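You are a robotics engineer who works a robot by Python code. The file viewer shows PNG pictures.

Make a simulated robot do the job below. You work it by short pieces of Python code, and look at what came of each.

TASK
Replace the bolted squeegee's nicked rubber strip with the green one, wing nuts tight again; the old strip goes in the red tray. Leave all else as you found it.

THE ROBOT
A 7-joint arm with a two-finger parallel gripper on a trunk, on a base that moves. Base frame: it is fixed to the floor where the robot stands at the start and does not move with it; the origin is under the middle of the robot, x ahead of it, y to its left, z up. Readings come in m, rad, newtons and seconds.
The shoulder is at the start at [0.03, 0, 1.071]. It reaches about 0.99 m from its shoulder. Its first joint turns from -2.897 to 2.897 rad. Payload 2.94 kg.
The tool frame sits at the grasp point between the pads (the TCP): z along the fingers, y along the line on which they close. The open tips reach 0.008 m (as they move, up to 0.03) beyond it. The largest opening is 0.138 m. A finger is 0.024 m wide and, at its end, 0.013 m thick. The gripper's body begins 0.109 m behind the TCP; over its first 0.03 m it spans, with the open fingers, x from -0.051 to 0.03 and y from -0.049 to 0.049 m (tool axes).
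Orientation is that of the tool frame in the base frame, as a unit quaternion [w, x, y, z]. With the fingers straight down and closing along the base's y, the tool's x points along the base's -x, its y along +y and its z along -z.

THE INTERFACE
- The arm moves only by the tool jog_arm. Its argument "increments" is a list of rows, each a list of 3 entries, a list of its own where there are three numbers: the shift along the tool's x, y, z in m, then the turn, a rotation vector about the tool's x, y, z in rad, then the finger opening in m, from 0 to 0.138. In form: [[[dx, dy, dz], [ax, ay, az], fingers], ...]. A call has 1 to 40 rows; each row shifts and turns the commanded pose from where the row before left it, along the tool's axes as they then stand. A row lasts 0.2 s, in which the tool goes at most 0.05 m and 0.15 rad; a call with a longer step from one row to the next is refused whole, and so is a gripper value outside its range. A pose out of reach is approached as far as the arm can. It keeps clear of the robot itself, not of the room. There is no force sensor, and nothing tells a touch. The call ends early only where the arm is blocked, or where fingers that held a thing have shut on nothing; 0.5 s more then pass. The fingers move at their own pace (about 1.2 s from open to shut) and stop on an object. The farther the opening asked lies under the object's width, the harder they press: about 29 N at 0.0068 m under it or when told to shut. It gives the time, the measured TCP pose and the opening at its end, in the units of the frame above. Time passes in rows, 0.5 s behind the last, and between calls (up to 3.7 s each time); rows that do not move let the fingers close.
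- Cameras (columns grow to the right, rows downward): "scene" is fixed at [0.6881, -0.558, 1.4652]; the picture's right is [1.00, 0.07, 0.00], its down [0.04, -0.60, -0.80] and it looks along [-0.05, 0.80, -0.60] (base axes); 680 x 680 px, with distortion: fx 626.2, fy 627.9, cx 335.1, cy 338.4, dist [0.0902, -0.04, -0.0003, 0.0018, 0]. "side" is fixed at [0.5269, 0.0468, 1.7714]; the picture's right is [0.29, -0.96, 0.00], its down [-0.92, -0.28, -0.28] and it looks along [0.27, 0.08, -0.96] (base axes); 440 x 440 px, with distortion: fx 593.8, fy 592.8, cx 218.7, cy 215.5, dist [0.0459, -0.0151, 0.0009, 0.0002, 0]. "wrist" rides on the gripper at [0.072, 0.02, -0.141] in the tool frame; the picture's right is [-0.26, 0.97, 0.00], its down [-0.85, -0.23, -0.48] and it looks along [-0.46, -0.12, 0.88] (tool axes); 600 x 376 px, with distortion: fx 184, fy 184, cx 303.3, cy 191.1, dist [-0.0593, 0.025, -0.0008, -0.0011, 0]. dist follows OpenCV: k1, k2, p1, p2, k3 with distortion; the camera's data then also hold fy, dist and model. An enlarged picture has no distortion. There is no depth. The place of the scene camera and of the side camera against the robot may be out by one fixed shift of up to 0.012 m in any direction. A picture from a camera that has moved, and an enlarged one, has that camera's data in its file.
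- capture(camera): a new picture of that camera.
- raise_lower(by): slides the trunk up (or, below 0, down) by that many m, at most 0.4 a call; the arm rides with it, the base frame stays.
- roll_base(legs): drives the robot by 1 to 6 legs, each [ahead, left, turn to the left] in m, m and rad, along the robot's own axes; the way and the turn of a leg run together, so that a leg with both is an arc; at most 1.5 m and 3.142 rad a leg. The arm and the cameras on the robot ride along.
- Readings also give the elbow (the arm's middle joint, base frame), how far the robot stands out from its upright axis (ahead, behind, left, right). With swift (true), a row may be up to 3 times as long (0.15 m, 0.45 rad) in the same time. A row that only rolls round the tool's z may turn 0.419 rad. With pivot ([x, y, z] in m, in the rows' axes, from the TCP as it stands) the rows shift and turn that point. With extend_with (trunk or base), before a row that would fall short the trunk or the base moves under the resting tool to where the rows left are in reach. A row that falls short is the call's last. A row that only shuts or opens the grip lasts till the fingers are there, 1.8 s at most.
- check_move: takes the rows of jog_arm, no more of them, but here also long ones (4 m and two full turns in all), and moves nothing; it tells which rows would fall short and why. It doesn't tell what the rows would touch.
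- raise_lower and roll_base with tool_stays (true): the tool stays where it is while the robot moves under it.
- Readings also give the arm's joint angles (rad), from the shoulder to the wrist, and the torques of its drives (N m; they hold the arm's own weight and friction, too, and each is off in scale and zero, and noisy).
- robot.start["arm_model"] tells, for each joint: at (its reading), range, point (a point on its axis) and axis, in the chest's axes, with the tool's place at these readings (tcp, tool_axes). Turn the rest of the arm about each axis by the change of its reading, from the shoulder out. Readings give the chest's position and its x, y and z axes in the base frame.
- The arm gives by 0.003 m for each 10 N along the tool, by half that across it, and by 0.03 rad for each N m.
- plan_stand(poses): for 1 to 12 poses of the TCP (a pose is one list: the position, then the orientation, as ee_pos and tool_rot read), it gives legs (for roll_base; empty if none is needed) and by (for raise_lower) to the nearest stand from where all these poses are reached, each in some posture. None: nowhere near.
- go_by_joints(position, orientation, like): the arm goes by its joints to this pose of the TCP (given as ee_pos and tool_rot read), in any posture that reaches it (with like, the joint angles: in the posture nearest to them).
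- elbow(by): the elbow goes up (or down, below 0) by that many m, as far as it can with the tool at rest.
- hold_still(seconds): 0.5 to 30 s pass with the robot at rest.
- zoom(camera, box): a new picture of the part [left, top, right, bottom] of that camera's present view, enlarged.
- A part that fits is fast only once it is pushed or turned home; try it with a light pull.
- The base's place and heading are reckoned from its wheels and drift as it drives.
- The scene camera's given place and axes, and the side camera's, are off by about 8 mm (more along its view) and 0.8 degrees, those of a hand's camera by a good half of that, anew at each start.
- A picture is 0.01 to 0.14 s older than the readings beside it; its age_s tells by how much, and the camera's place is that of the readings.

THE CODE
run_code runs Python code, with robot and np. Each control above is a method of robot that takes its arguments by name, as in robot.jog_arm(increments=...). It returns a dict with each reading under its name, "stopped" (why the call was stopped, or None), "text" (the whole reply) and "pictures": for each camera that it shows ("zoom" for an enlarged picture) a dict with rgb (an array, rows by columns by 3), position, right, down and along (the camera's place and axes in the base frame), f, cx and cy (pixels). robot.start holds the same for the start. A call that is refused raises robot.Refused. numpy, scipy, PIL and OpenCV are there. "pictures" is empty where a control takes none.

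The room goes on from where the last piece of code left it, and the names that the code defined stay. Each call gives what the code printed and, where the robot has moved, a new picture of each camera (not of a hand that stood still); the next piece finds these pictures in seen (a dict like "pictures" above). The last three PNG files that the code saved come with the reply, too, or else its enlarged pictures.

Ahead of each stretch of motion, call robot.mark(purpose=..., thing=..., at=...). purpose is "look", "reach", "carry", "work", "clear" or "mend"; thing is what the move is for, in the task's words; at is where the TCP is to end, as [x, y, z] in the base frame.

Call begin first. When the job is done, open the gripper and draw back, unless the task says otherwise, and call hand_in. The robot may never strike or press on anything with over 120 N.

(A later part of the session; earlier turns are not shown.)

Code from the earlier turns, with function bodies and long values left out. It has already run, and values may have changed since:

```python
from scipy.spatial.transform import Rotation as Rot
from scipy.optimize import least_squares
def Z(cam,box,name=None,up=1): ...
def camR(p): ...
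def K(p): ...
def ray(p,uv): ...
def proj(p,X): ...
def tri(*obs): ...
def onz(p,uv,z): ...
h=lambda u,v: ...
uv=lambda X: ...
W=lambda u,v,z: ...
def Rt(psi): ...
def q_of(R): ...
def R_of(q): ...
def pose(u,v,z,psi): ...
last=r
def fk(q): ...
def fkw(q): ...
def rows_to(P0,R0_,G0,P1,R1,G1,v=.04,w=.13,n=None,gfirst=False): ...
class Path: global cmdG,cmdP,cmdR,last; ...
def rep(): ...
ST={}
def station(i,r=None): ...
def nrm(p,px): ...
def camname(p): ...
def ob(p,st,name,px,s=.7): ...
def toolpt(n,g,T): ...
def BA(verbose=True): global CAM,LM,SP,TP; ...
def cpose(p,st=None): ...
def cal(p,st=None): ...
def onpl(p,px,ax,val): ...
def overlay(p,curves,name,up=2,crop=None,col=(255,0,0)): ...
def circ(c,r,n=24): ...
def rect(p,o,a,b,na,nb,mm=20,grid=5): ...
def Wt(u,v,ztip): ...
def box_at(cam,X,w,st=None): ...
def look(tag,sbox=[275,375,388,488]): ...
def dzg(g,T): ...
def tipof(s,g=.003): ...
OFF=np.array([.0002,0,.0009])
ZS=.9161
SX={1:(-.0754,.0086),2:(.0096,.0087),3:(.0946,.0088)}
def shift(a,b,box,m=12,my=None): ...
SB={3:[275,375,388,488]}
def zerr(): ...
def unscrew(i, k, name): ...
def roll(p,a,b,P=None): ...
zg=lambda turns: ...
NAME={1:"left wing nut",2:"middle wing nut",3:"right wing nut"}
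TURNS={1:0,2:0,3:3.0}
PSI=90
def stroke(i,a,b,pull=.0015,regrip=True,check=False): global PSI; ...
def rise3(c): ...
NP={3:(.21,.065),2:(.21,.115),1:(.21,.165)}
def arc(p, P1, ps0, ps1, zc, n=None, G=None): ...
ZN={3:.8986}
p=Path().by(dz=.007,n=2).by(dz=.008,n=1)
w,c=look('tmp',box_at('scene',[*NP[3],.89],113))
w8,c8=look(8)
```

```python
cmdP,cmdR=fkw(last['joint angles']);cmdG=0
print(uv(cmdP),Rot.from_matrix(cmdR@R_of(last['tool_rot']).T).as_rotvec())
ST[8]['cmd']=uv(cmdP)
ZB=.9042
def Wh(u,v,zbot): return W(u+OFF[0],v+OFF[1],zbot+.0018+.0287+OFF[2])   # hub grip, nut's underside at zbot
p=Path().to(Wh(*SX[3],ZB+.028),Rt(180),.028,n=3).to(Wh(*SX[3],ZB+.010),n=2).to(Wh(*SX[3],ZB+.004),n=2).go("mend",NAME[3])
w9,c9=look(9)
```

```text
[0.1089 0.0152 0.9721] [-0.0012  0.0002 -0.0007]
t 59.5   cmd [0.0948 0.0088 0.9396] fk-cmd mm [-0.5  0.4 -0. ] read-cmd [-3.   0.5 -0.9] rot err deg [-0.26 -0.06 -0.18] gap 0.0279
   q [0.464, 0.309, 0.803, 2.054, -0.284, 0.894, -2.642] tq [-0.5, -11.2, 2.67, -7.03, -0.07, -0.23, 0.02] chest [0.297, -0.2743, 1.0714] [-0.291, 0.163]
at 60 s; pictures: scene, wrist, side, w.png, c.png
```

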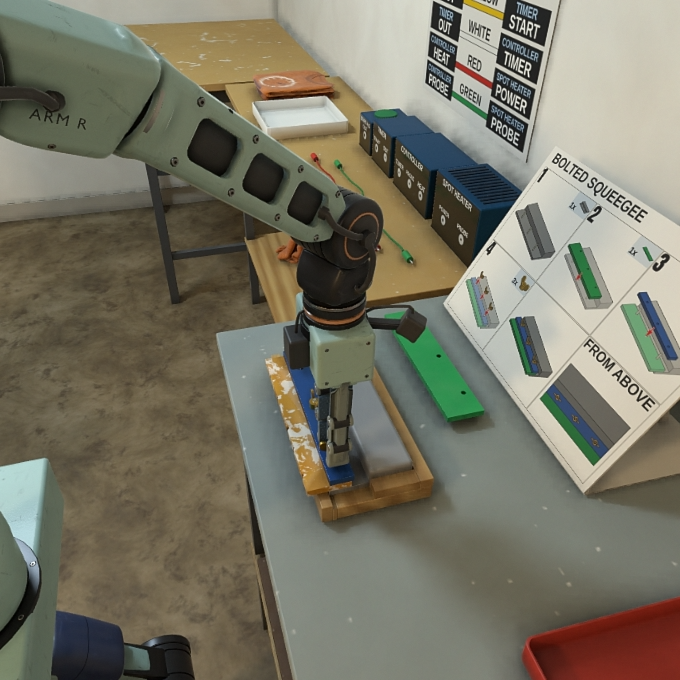

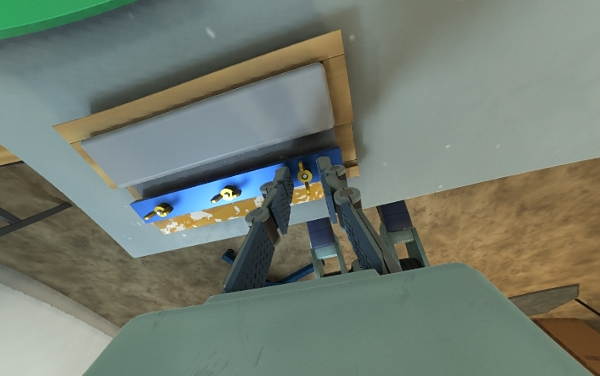

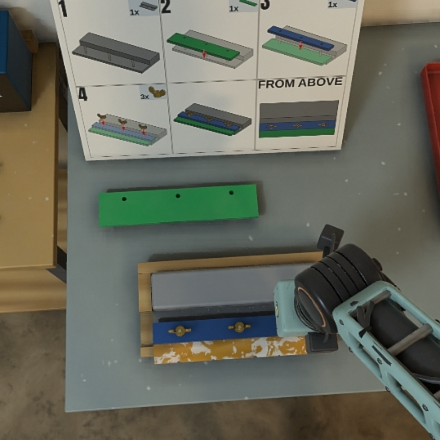

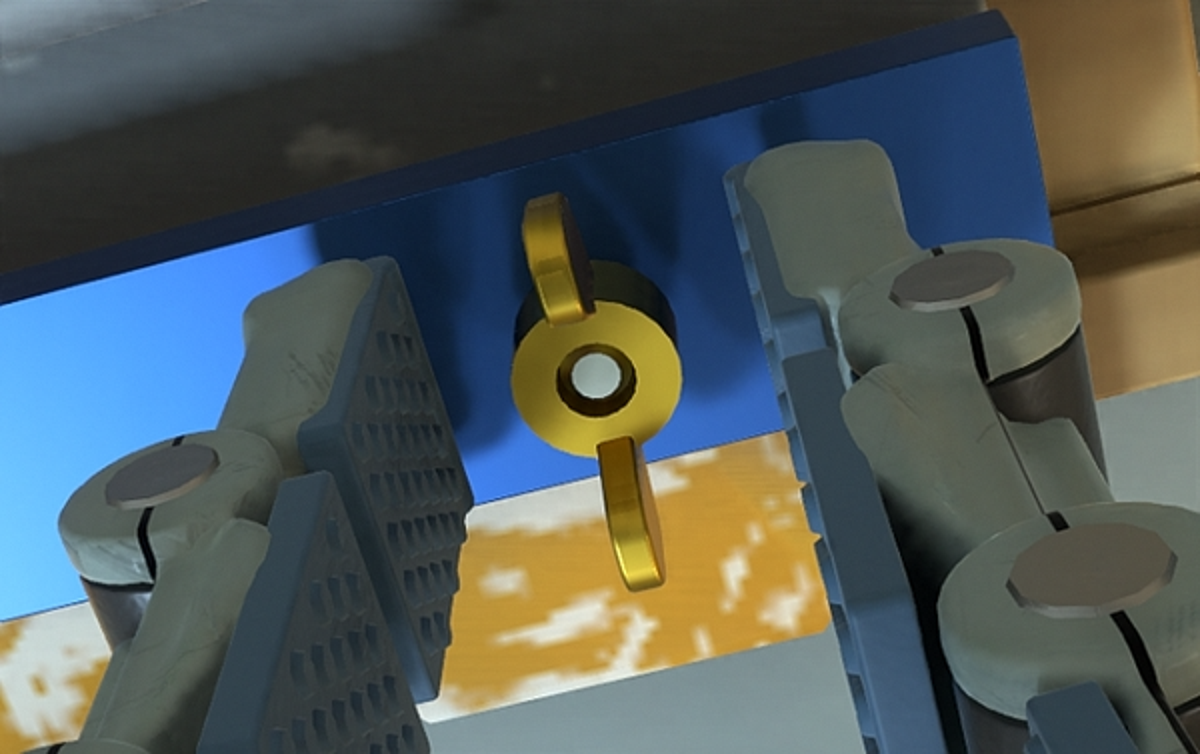

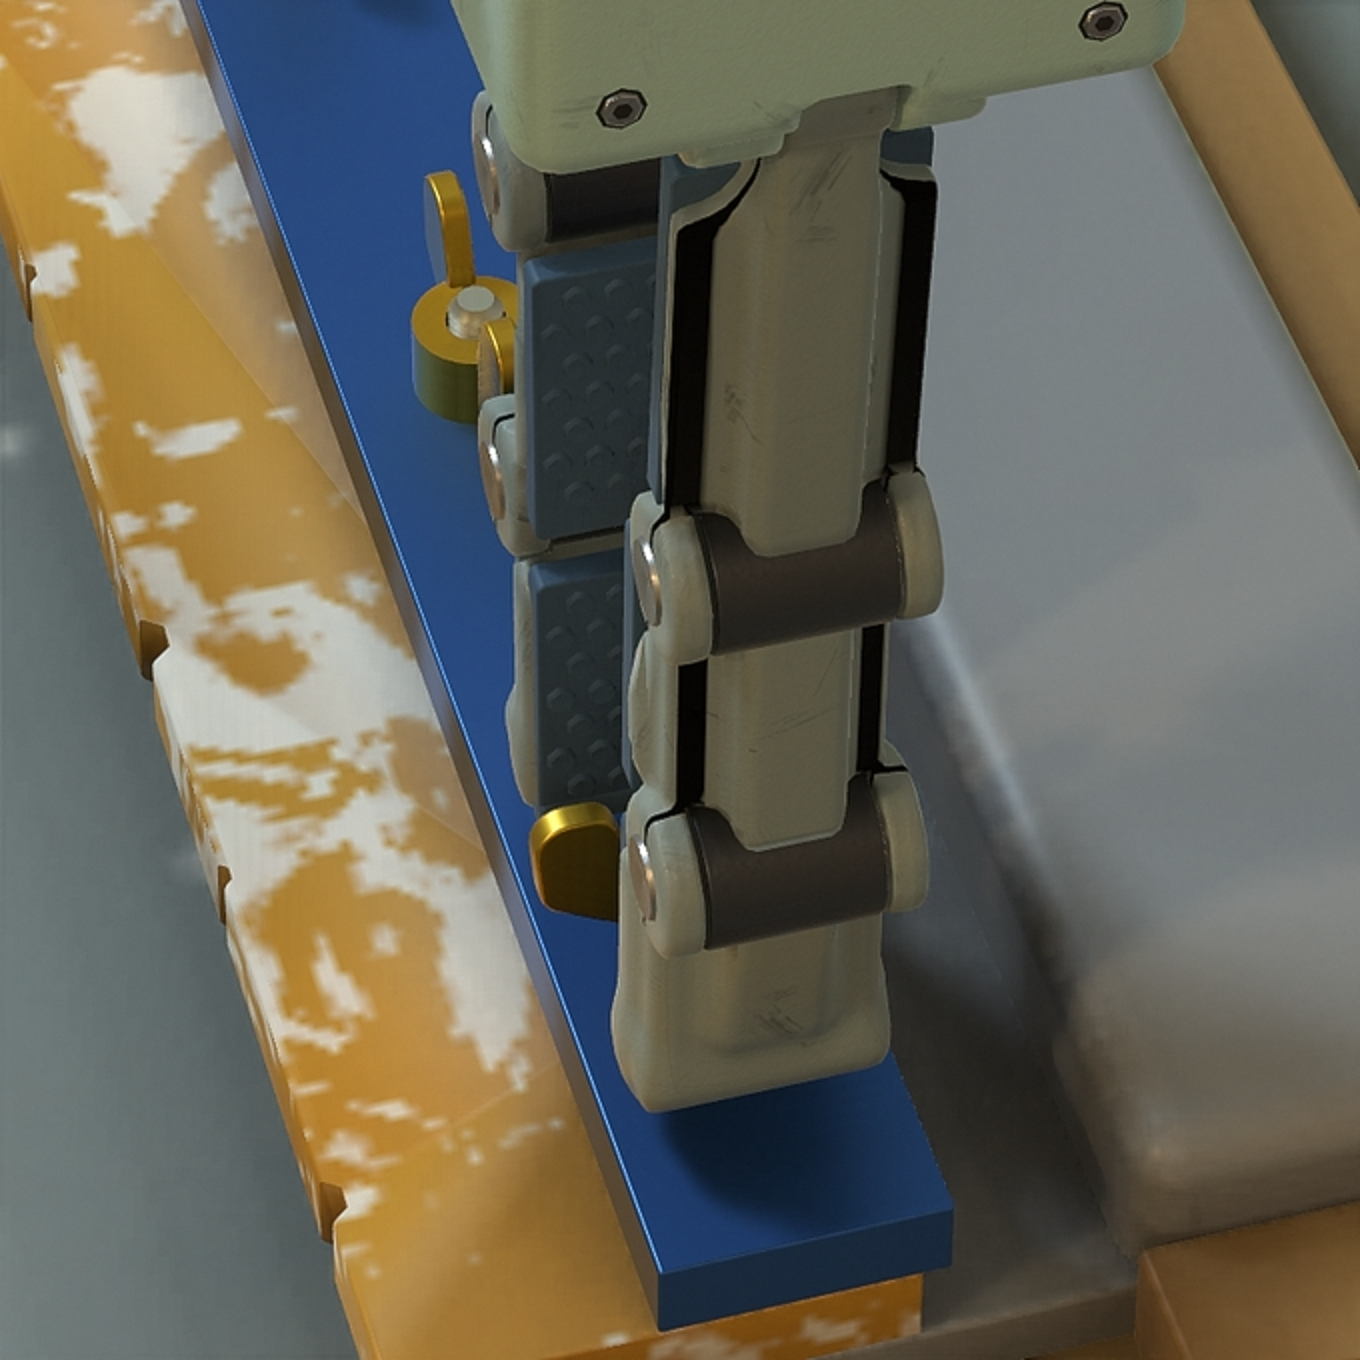

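```python
def toolfit(obs,st,sq=.0005):
    S=ST[st];sig=np.r_[[.0007]*3,[.003]*3,sq,sq]
    def res(x):
        Pp=S['P']+x[:3];R=Rot.from_rotvec(x[3:6]).as_matrix()@S['R'];out=[]
        for p,n,px in obs:
            if isinstance(n,str): X=LM[n]+(np.r_[x[6:8],0] if n[:3] in('stu','bar','old') else 0)
            else: X=Pp+R@toolpt(n,S['g'],TP)
            out+=list((proj(cal(p,(Pp,R)),X)[0]-px)/.7)
        return np.r_[out,x/sig]
    s=least_squares(res,np.zeros(8),x_scale=sig);x=s.x
    SP[st]=(S['P']+x[:3],Rot.from_rotvec(x[3:6]).as_matrix()@S['R'])
    print('cost',round(s.cost,1),'tcp',SP[st][0],'tcp-cmd mm',(SP[st][0]-S['cmd'])*1e3,'tip-cmd',(tipof(st)-S['cmd'])[:2]*1e3,'squeegee shift',x[6:8]*1e3,'z axis',SP[st][1][:,2])
toolfit([(w9,'stud3',h(597,375)),(w9,'bar_BR',h(1018,36)),(c9,'bar_FR',h(661,1273)),(c9,'bar_BR',h(954,1207)),(c9,'stud2',h(476,299)),
 (c9,('A',-1,1),h(642,876)),(c9,('B',-1,1),h(647,581)),(c9,('A',-1,-1),h(493,478)),(c9,('B',-1,-1),h(486,168))],9)
```

```text
cost 8.7 tcp [0.0947 0.0093 0.94  ] tcp-cmd mm [-0.0809  0.4652  0.3566] tip-cmd [-0.128   0.3755] squeegee shift [0.2455 0.1584] z axis [-0.0017 -0.0033 -1.    ]
at 60 s; pictures: none, as the robot has not moved
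```

```python
OFF=np.array([.0001,-.0003,-.0003])
Path().to(Wh(*SX[3],ZB+.004),G=.02).to(G=.008).go("mend",NAME[3])
wa,ca=look('tmp');tot=0
for dz,n in[(.004,2),(.003,3),(.003,3)]:
    Path().by(dz=dz,n=n).go("mend",NAME[3]);tot+=dz
    w,c=look('tmp')
    a=shift(wa['rgb'],w['rgb'],(255,95,300,165));b=shift(ca['rgb'],c['rgb'],(310,590,490,665));f=shift(ca['rgb'],c['rgb'],(310,390,455,530),8,50)
    print(tot,'nut in hand',a,'bar',b,'finger',f)
    if last['stopped'] or np.abs(a[0]).max()>1.5 or np.abs(b[0]).max()>2: break
ST.pop('tmp');
```

```text
t 60.4   cmd [0.0947 0.0085 0.9384] fk-cmd mm [-0.5  0.5  0.7] read-cmd [-3.6 -1.   0.1] rot err deg [ 0.05  0.26 -0.11] gap 0.014
   q [0.471, 0.305, 0.806, 2.061, -0.279, 0.883, -2.649] tq [-0.25, -11.26, 2.95, -7.33, 0.07, -0.18, -0.02] chest [0.2969, -0.2743, 1.0714] [-0.291, 0.163]
t 61.1   cmd [0.0947 0.0085 0.9424] fk-cmd mm [ 0.4 -0.4  0.3] read-cmd [-1.9 -0.4  0.8] rot err deg [-0.12  0.26 -0.17] gap 0.014
   q [0.478, 0.297, 0.81, 2.058, -0.269, 0.894, -2.658] tq [0.06, -10.74, 2.8, -7.44, 0.05, -0.25, -0.04] chest [0.2968, -0.2744, 1.0715] [-0.291, 0.163]
0.004 nut in hand (array([-0.25,  0.25]), 0.99) bar (array([-1.,  0.]), 1.0) finger (array([ -0.5, -16. ]), 0.98)
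t 61.9   cmd [0.0947 0.0085 0.9454] fk-cmd mm [-0.4  0.1 -0.2] read-cmd [-2.6 -0.1 -0.6] rot err deg [-0.03  0.33 -0.06] gap 0.014
   q [0.48, 0.293, 0.813, 2.054, -0.264, 0.899, -2.663] tq [-0.21, -10.97, 2.73, -7.71, 0.03, -0.14, -0.02] chest [0.2969, -0.2743, 1.0714] [-0.291, 0.163]
0.007 nut in hand (array([-0.25,  0.25]), 0.98) bar (array([-1.,  0.]), 1.0) finger (array([  1.  , -23.75]), 0.95)
t 62.9   cmd [0.0947 0.0085 0.9484] fk-cmd mm [-0.2  0.4 -0.1] read-cmd [-2.3  0.1 -0.1] rot err deg [-0.08  0.32 -0.05] gap 0.014
   q [0.483, 0.288, 0.815, 2.049, -0.258, 0.908, -2.669] tq [-0.08, -11.09, 2.85, -7.66, 0.04, -0.12, -0.04] chest [0.2969, -0.2743, 1.0714] [-0.291, 0.163]
0.01 nut in hand (array([0.  , 0.25]), 0.78) bar (array([-1.,  0.]), 1.0) finger (array([  2.25, -35.  ]), 0.92)
at 63 s; pictures: scene, wrist, side, w.png, c.png
```

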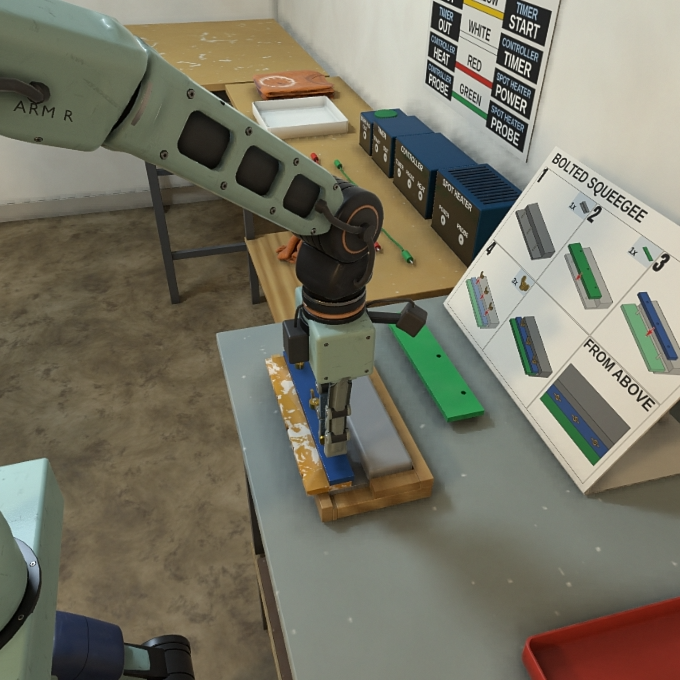

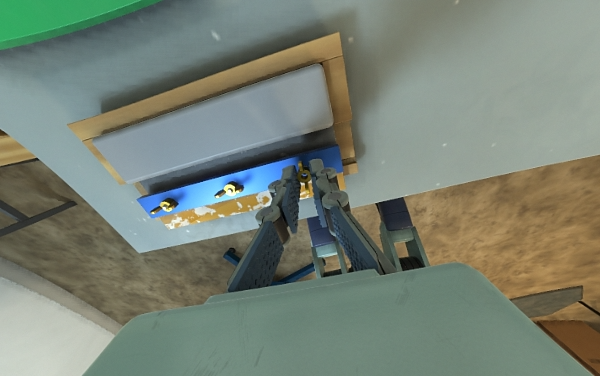

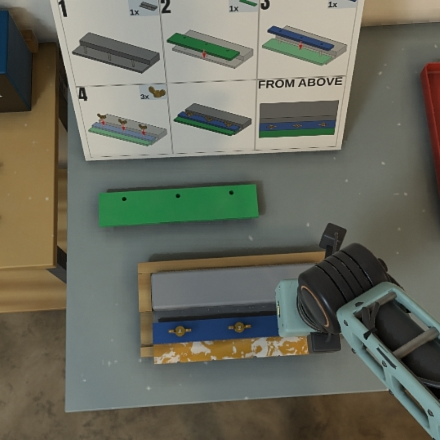

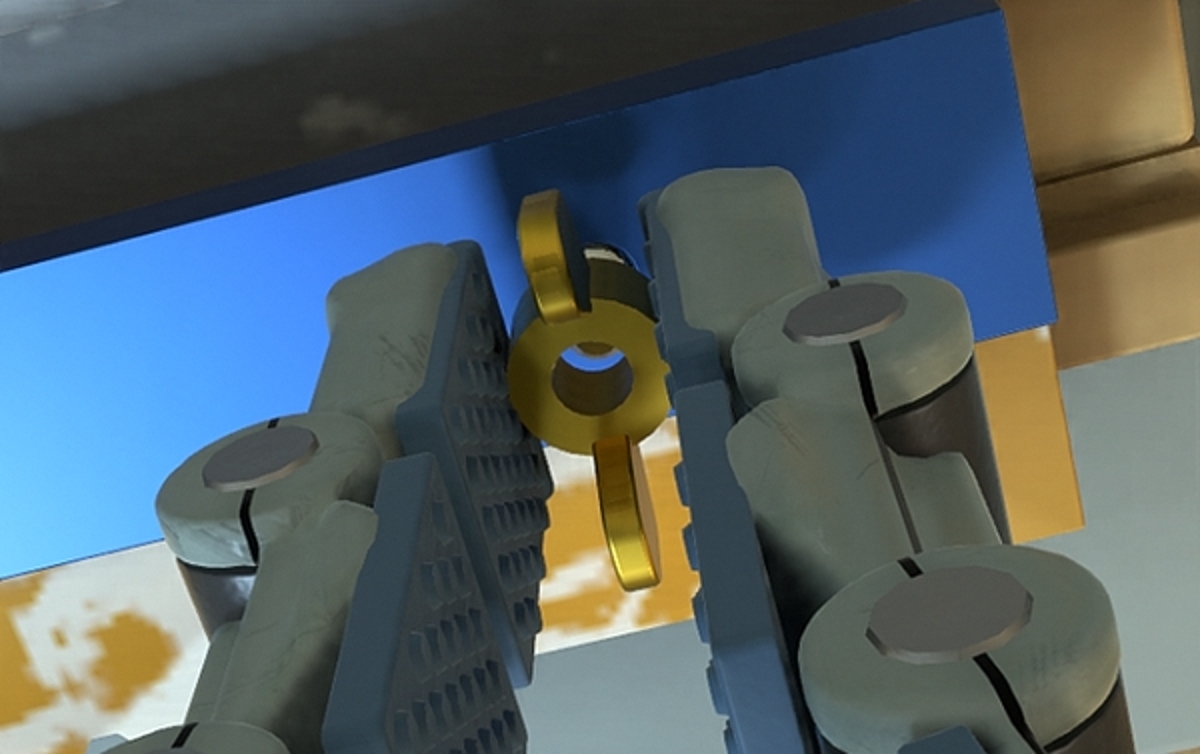

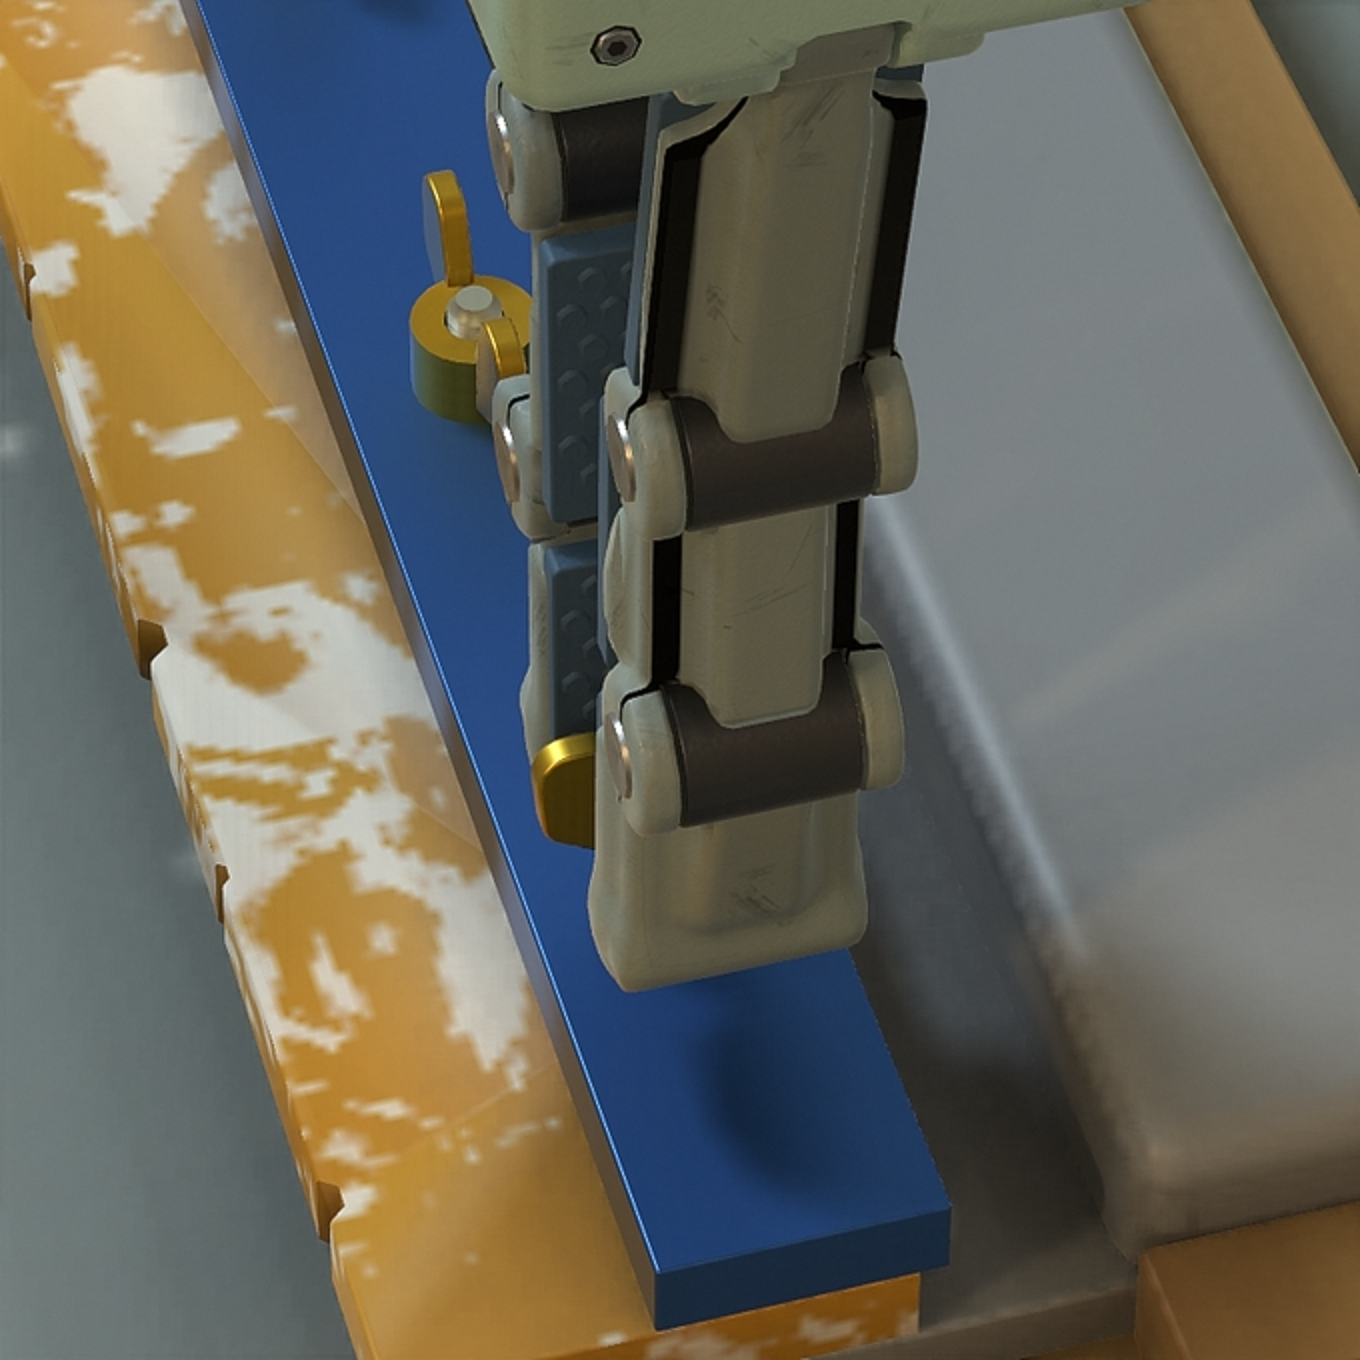

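```python
ZT=.8589
Path().by(dz=.007,n=4).go("carry",NAME[3])
w,c=look('tmp');a=shift(wa['rgb'],w['rgb'],(295,215,335,298));b=shift(ca['rgb'],c['rgb'],(310,590,490,665));print(a,b)
if not last['stopped'] and np.abs(a[0]).max()<1.5 and np.abs(b[0]).max()<2:
    p=Path();arc(p,Wh(*NP[3],ZT+.035),180,90,.965)
    print([np.round(uv(x),3) for x in [p.P]])
    p.to(Wh(*NP[3],ZT+.005),n=2).to(Wh(*NP[3],ZT),n=2).go("carry",NAME[3])
    w,c=look('tmp',box_at('scene',[*NP[3],.89],113))
    print(shift(wa['rgb'],w['rgb'],(295,215,335,298)))
```

```text
t 63.9   cmd [0.0947 0.0085 0.9554] fk-cmd mm [ 0.  -0.2 -0.3] read-cmd [-2.5  0.2 -0.5] rot err deg [-0.1   0.29 -0.05] gap 0.014
   q [0.492, 0.274, 0.822, 2.042, -0.244, 0.925, -2.681] tq [-0.23, -10.51, 2.59, -7.84, -0.04, -0.13, -0.01] chest [0.2969, -0.2743, 1.0714] [-0.291, 0.163]
(array([-0.25, -0.25]), 0.67) (array([-1.,  0.]), 0.99)
[array([0.21 , 0.065, 0.924])]
t 67.3   cmd [0.2101 0.0647 0.8891] fk-cmd mm [-0.4  0.1 -0.1] read-cmd [-2.5 -1.9  0. ] rot err deg [-0.02 -0.03  0.22] gap 0.014
   q [0.38, 0.442, 0.401, 1.951, -0.237, 0.794, -1.421] tq [-0.78, -15.09, 1.95, -6.78, -0.12, -0.24, 0.06] chest [0.297, -0.2742, 1.0714] [-0.291, 0.163]
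(array([-0.25,  0.  ]), 0.57)
at 67 s; pictures: scene, wrist, side, w.png, c.png
```

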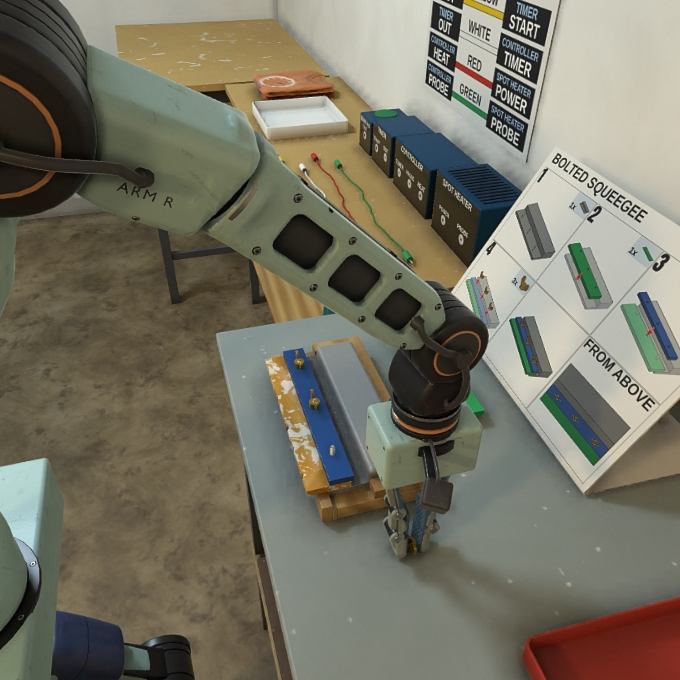

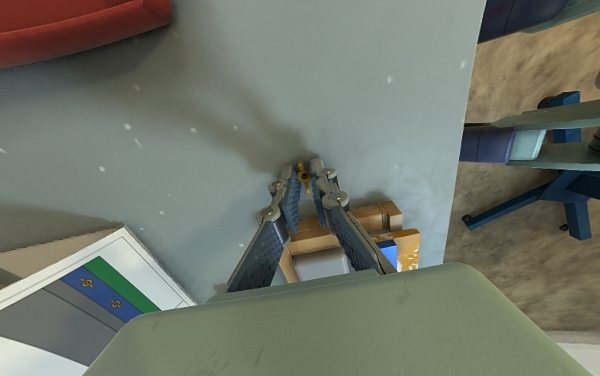

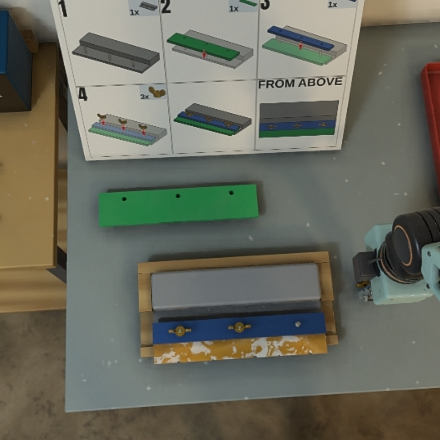

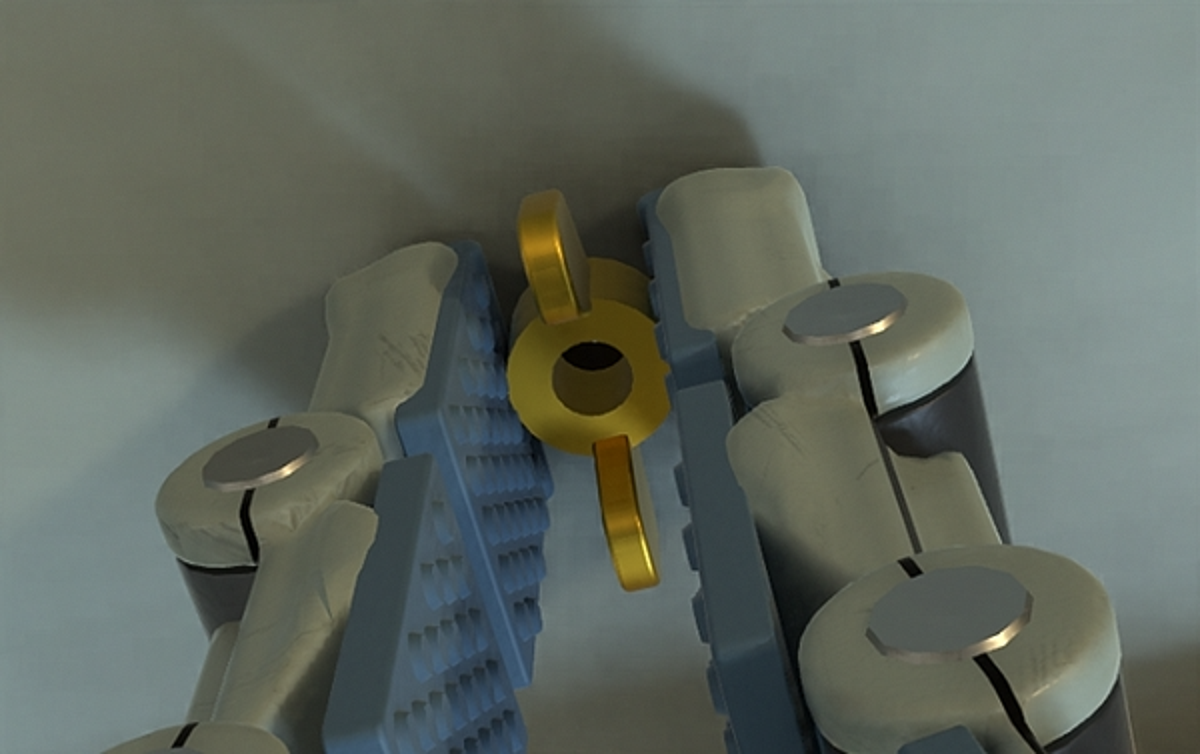

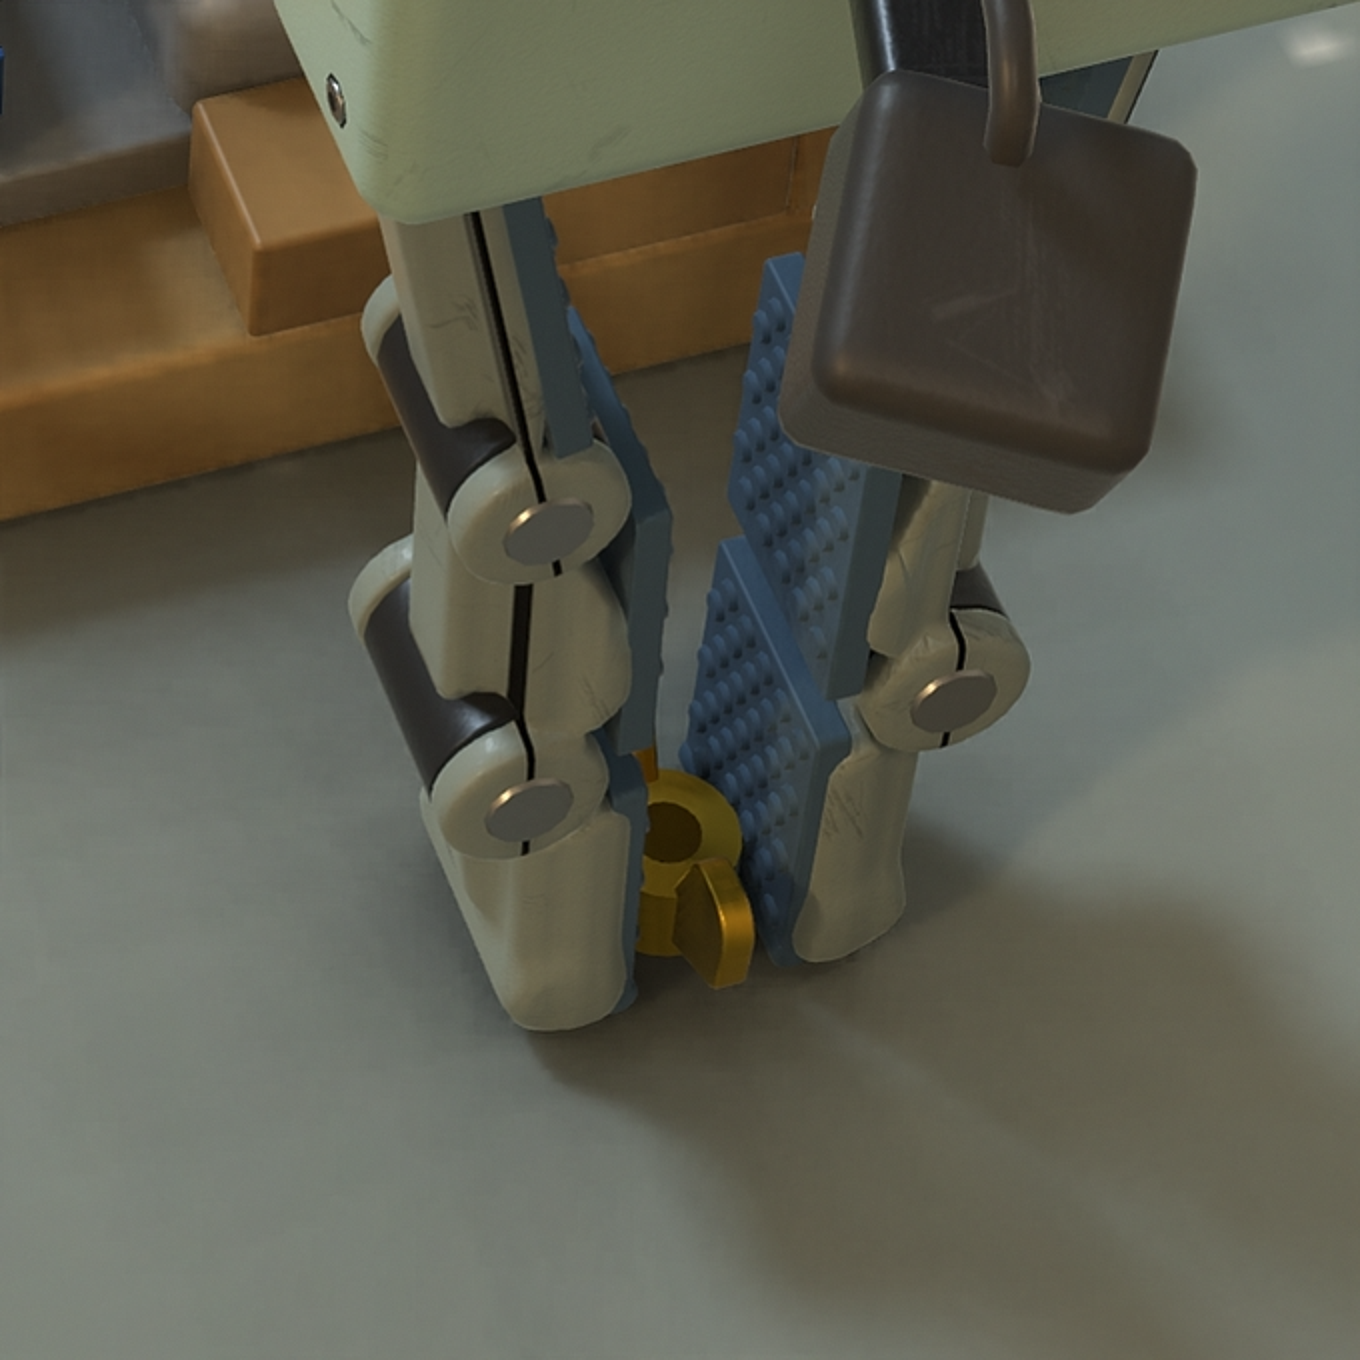

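```python
toolfit([(c,('A',1,1),h(530,811)),(c,('A',1,-1),h(954,701)),(c,('B',1,1),h(548,533))],'tmp')
print('hub top',tri((cal(c),h(667,832)),(cal(w,'tmp'),h(592,378))))
WREF=w
Path().to(G=.024).by(dz=.008,n=1).by(dz=.03,n=1).go("clear",NAME[3])
SX={1:(-.0752,.0085),2:(.0098,.0087),3:(.0948,.0088)}
p=Path();arc(p,Wt(*SX[2],ZS+.022),90,-90,.995)
p.to(Wt(*SX[2],ZS+.007),n=1).to(Wt(*SX[2],zg(0)),n=2).go("reach",NAME[2])
SB[2]=box_at('scene',[*SX[2],.93],113);SB[1]=box_at('scene',[*SX[1],.93],113)
w10,c10=look(10,SB[2])
n3=Z("side",box_at('side',[*NP[3],.87],74),"s")
```

```text
cost 3.7 tcp [0.2092 0.0651 0.8888] tcp-cmd mm [-0.8531  0.3955 -0.2548] tip-cmd [-0.866   0.3914] squeegee shift [0. 0.] z axis [-0.0005 -0.0001 -1.    ]
hub top (array([0.2096, 0.0653, 0.8671]), [0.0, 0.0])
t 68.6   cmd [0.2101 0.0647 0.9271] fk-cmd mm [-0.3 -1.2  0.2] read-cmd [-3.9 -2.1  0.4] rot err deg [ 0.05 -0.06 -0.26] gap 0.0243
   q [0.401, 0.372, 0.422, 1.923, -0.195, 0.885, -1.447] tq [-0.48, -13.97, 2.12, -7.83, -0.07, -0.15, 0.03] chest [0.2971, -0.2743, 1.0714] [-0.291, 0.163]
t 74.1   cmd [0.0099 0.0084 0.9436] fk-cmd mm [0.  0.1 1. ] read-cmd [-3.1 -2.   0.1] rot err deg [ 0.02  0.13 -0.03] gap 0.0243
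   q [-0.312, 0.281, 0.134, 1.963, -0.045, 0.899, 2.04] tq [-0.62, -13.28, 1.15, -7.96, -0.03, -0.07, 0.01] chest [0.297, -0.2742, 1.0714] [-0.291, 0.163]
at 74 s; pictures: scene, wrist, side, w.png, c.png, s.png
```

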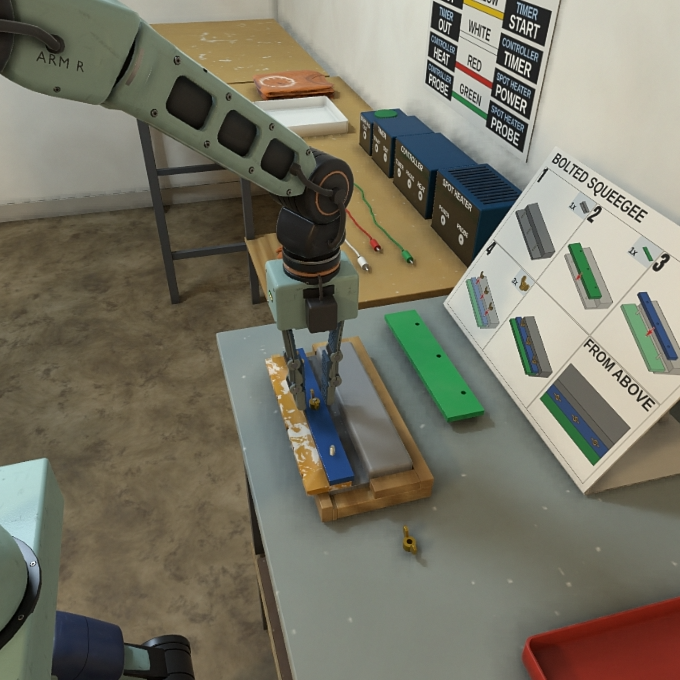

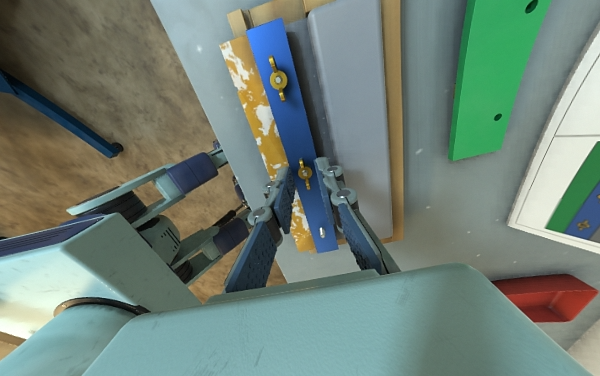

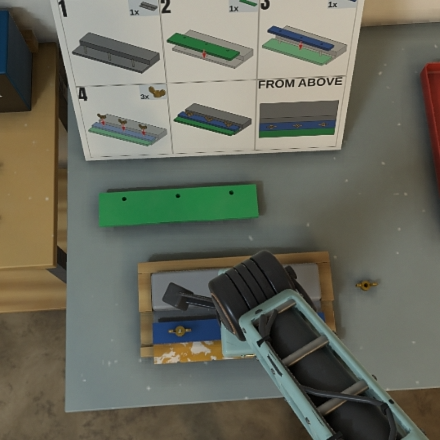

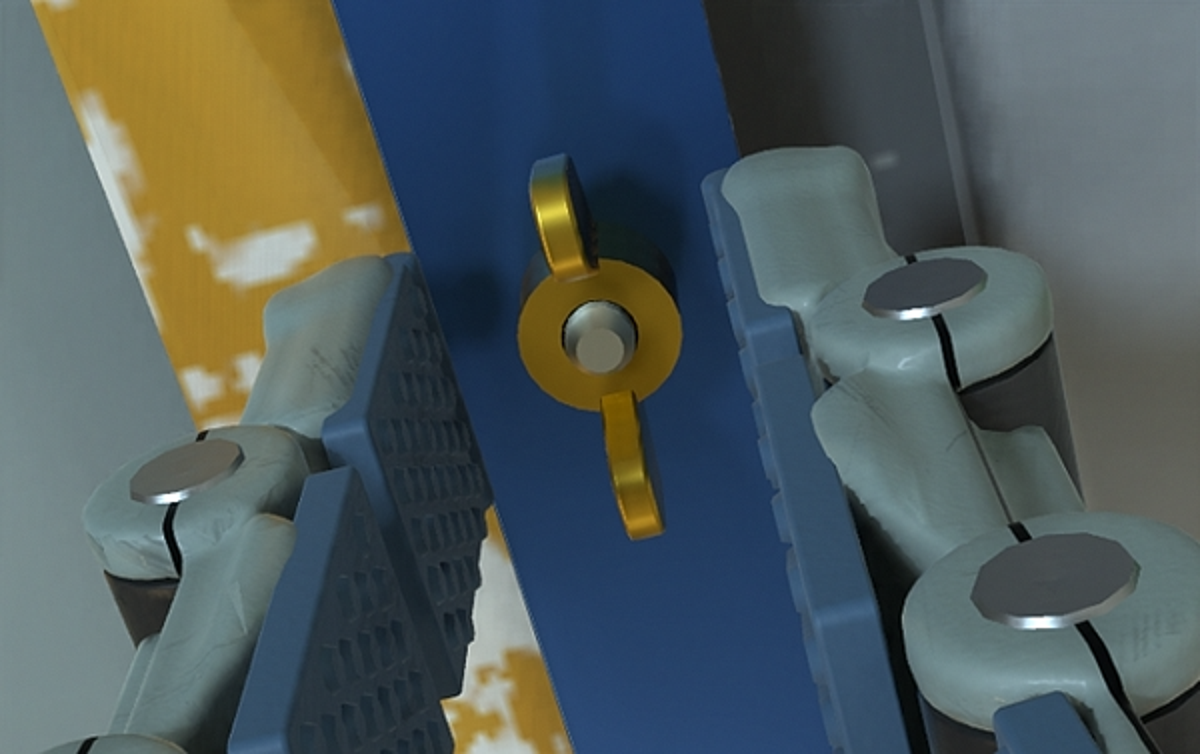

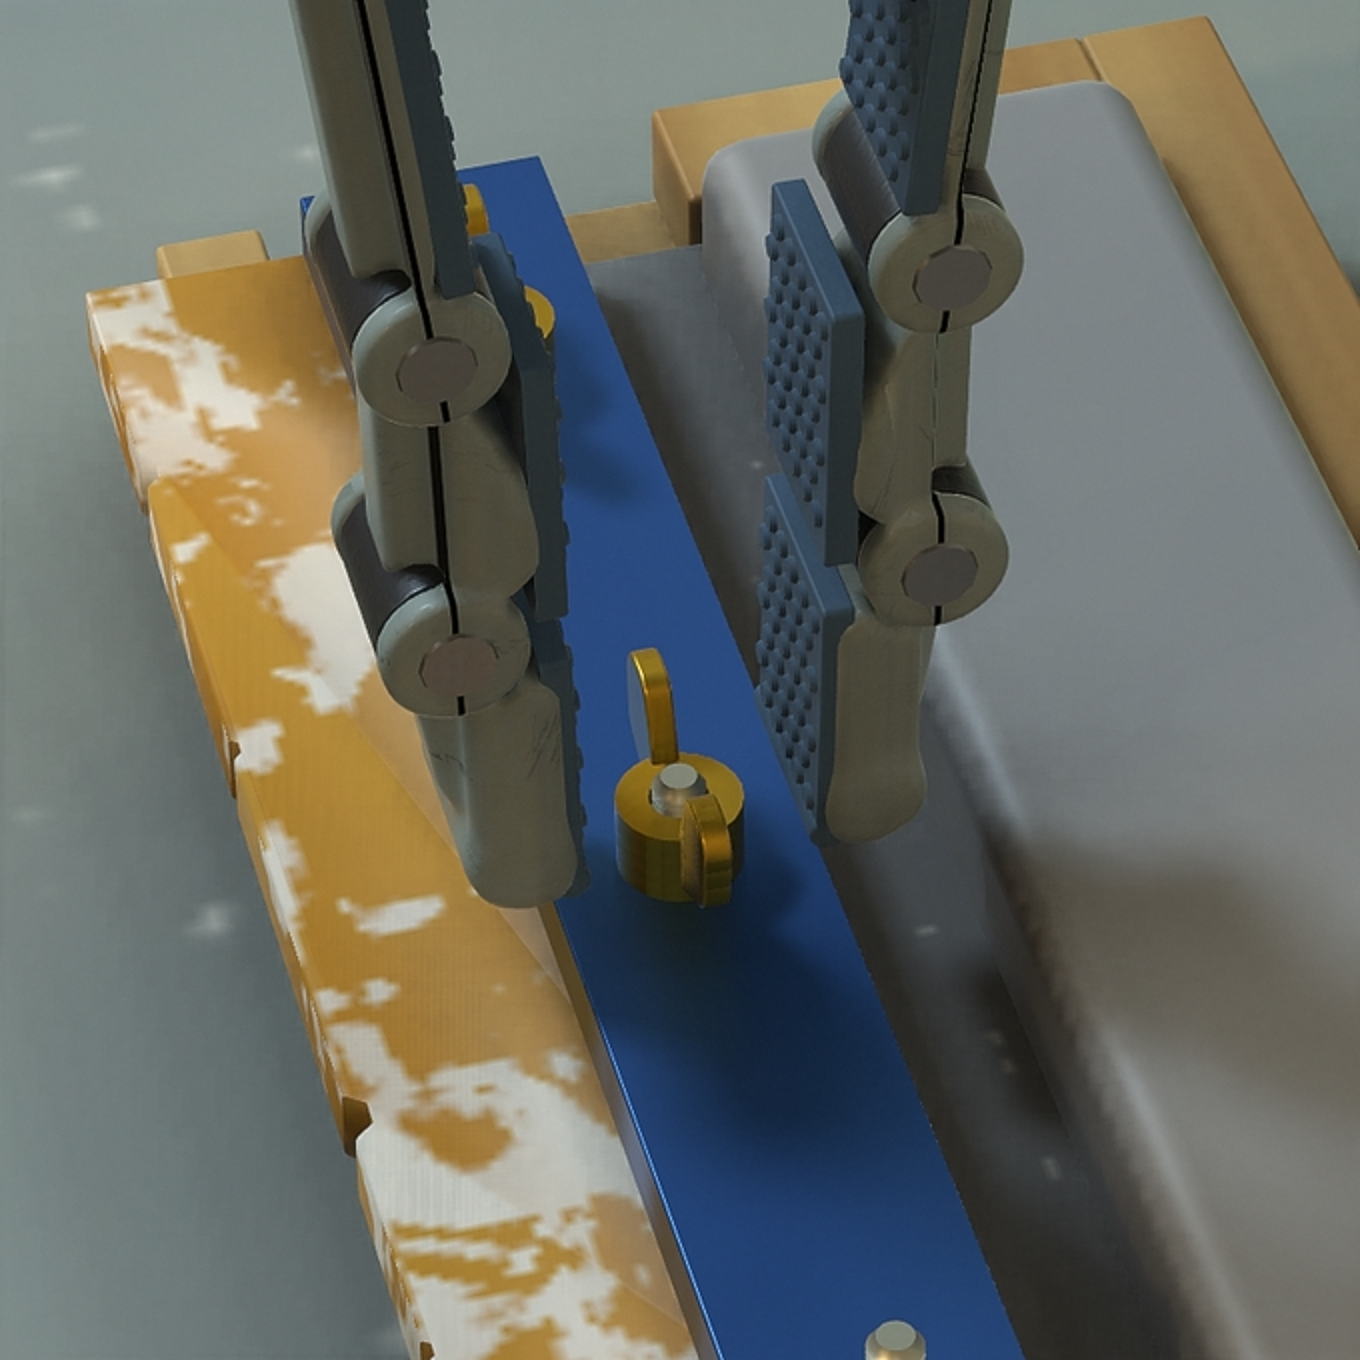

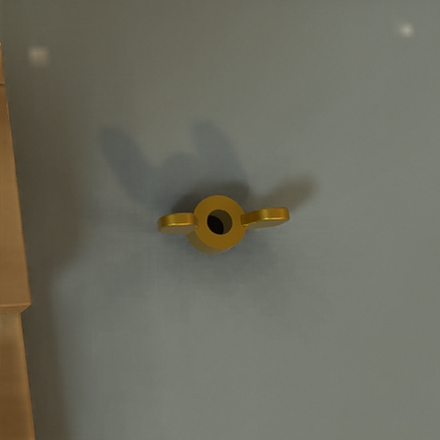

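```python
ST.pop('tmp',None)
toolfit([(w10,'stud2',h(599,349)),(c10,'stud2',h(679,776)),(c10,('A',-1,-1),h(459,664)),(c10,('A',-1,1),h(939,573)),(c10,('B',-1,-1),h(437,370)),(c10,('B',-1,1),h(951,277))],10)
d=LM['stud2']+[.0002,0,0]-tipof(10);print(d*1e3)
def stroke(i,a,b,pull=0.,regrip=True,check=False,hub=False,first=None):
    global PSI
    push=((a-PSI+90)%180-90)/360 if regrip else 0
    t0=TURNS[i]+push;t1=t0+(b-a)/360
    p=first or Path()
    if regrip:
        p.to(G=.042);roll(p,PSI,a,Wh(*SX[i],ZB+t0*.001) if hub else Wt(*SX[i],zg(t0)))
    p.to(G=.008 if hub else 0);P1=p.P+[0,0,(t1-t0)*.001+pull]
    if t0==0: p.to(R=Rt(a+15),n=2);a+=15
    roll(p,a,b,P1)
    if check:
        r=robot.check_move(increments=p.rows);assert 'every row' in r['text'],r['text']
    p.go("work",NAME[i]);PSI=b;TURNS[i]=t1;print('turns',t1)
    assert not last['stopped']
    assert (.0125<last['finger_gap']<.015) if hub else (.002<last['finger_gap']<.0045)
OFF=np.array([.0001,-.0001,-.0004])
PSI=-90
stroke(2,-90,202,regrip=False,check=True,first=Path().to(Wt(*SX[2],zg(0)),G=.014))
for _ in range(3): stroke(2,-136,202,check=True)
w,c=look('tmp',SB[2])
```

```text
cost 1.7 tcp [0.01   0.0081 0.9442] tcp-cmd mm [ 0.0818 -0.2995  0.5715] tip-cmd [-0.0167 -0.2283] squeegee shift [ 0.0175 -0.1973] z axis [-0.0036  0.0026 -1.    ]
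[ 0.1224  0.638  -0.792 ]
t 78.4   cmd [0.0099 0.0086 0.9443] fk-cmd mm [-0.3 -0.5  0.8] read-cmd [-3.  -1.1  0.1] rot err deg [ 0.13 -0.25  0.13] gap 0.0033
   q [0.496, 0.548, 1.178, 1.962, -0.599, 1.038, -2.571] tq [0.23, -11.47, 5.39, -7.62, -0.15, -0.26, -0.04] chest [0.2969, -0.2742, 1.0715] [-0.291, 0.163]
turns 0.8111111111111111
t 86.7   cmd [0.0099 0.0086 0.9444] fk-cmd mm [ 0.1 -0.8  0.6] read-cmd [-2.7 -1.2  0.2] rot err deg [-0.1   0.05  0.14] gap 0.0033
   q [0.487, 0.532, 1.154, 1.962, -0.571, 1.026, -2.597] tq [-0.08, -11.3, 5.17, -7.46, -0.07, -0.21, -0.03] chest [0.2969, -0.2742, 1.0716] [-0.291, 0.163]
turns 1.8111111111111111
t 94.9   cmd [0.0099 0.0086 0.9448] fk-cmd mm [ 0.3 -0.6  0.4] read-cmd [-1.7 -1.6 -0. ] rot err deg [-0.14  0.18  0.07] gap 0.0033
   q [0.49, 0.532, 1.155, 1.962, -0.569, 1.025, -2.599] tq [-0.65, -12.67, 5.34, -7.93, -0.28, -0.02, -0.04] chest [0.2971, -0.2743, 1.0716] [-0.291, 0.163]
turns 2.811111111111111
t 103.2   cmd [0.0099 0.0086 0.9458] fk-cmd mm [ 0.5 -0.2  0.7] read-cmd [-3.5 -2.   1.1] rot err deg [-0.15 -0.01 -0.11] gap 0.0033
   q [0.48, 0.522, 1.141, 1.958, -0.557, 1.026, -2.606] tq [0.65, -12.37, 5.12, -8.95, -0.54, -0.39, -0.03] chest [0.2968, -0.2741, 1.0719] [-0.291, 0.163]
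turns 3.811111111111111
at 103 s; pictures: scene, wrist, side, w.png, c.png
```

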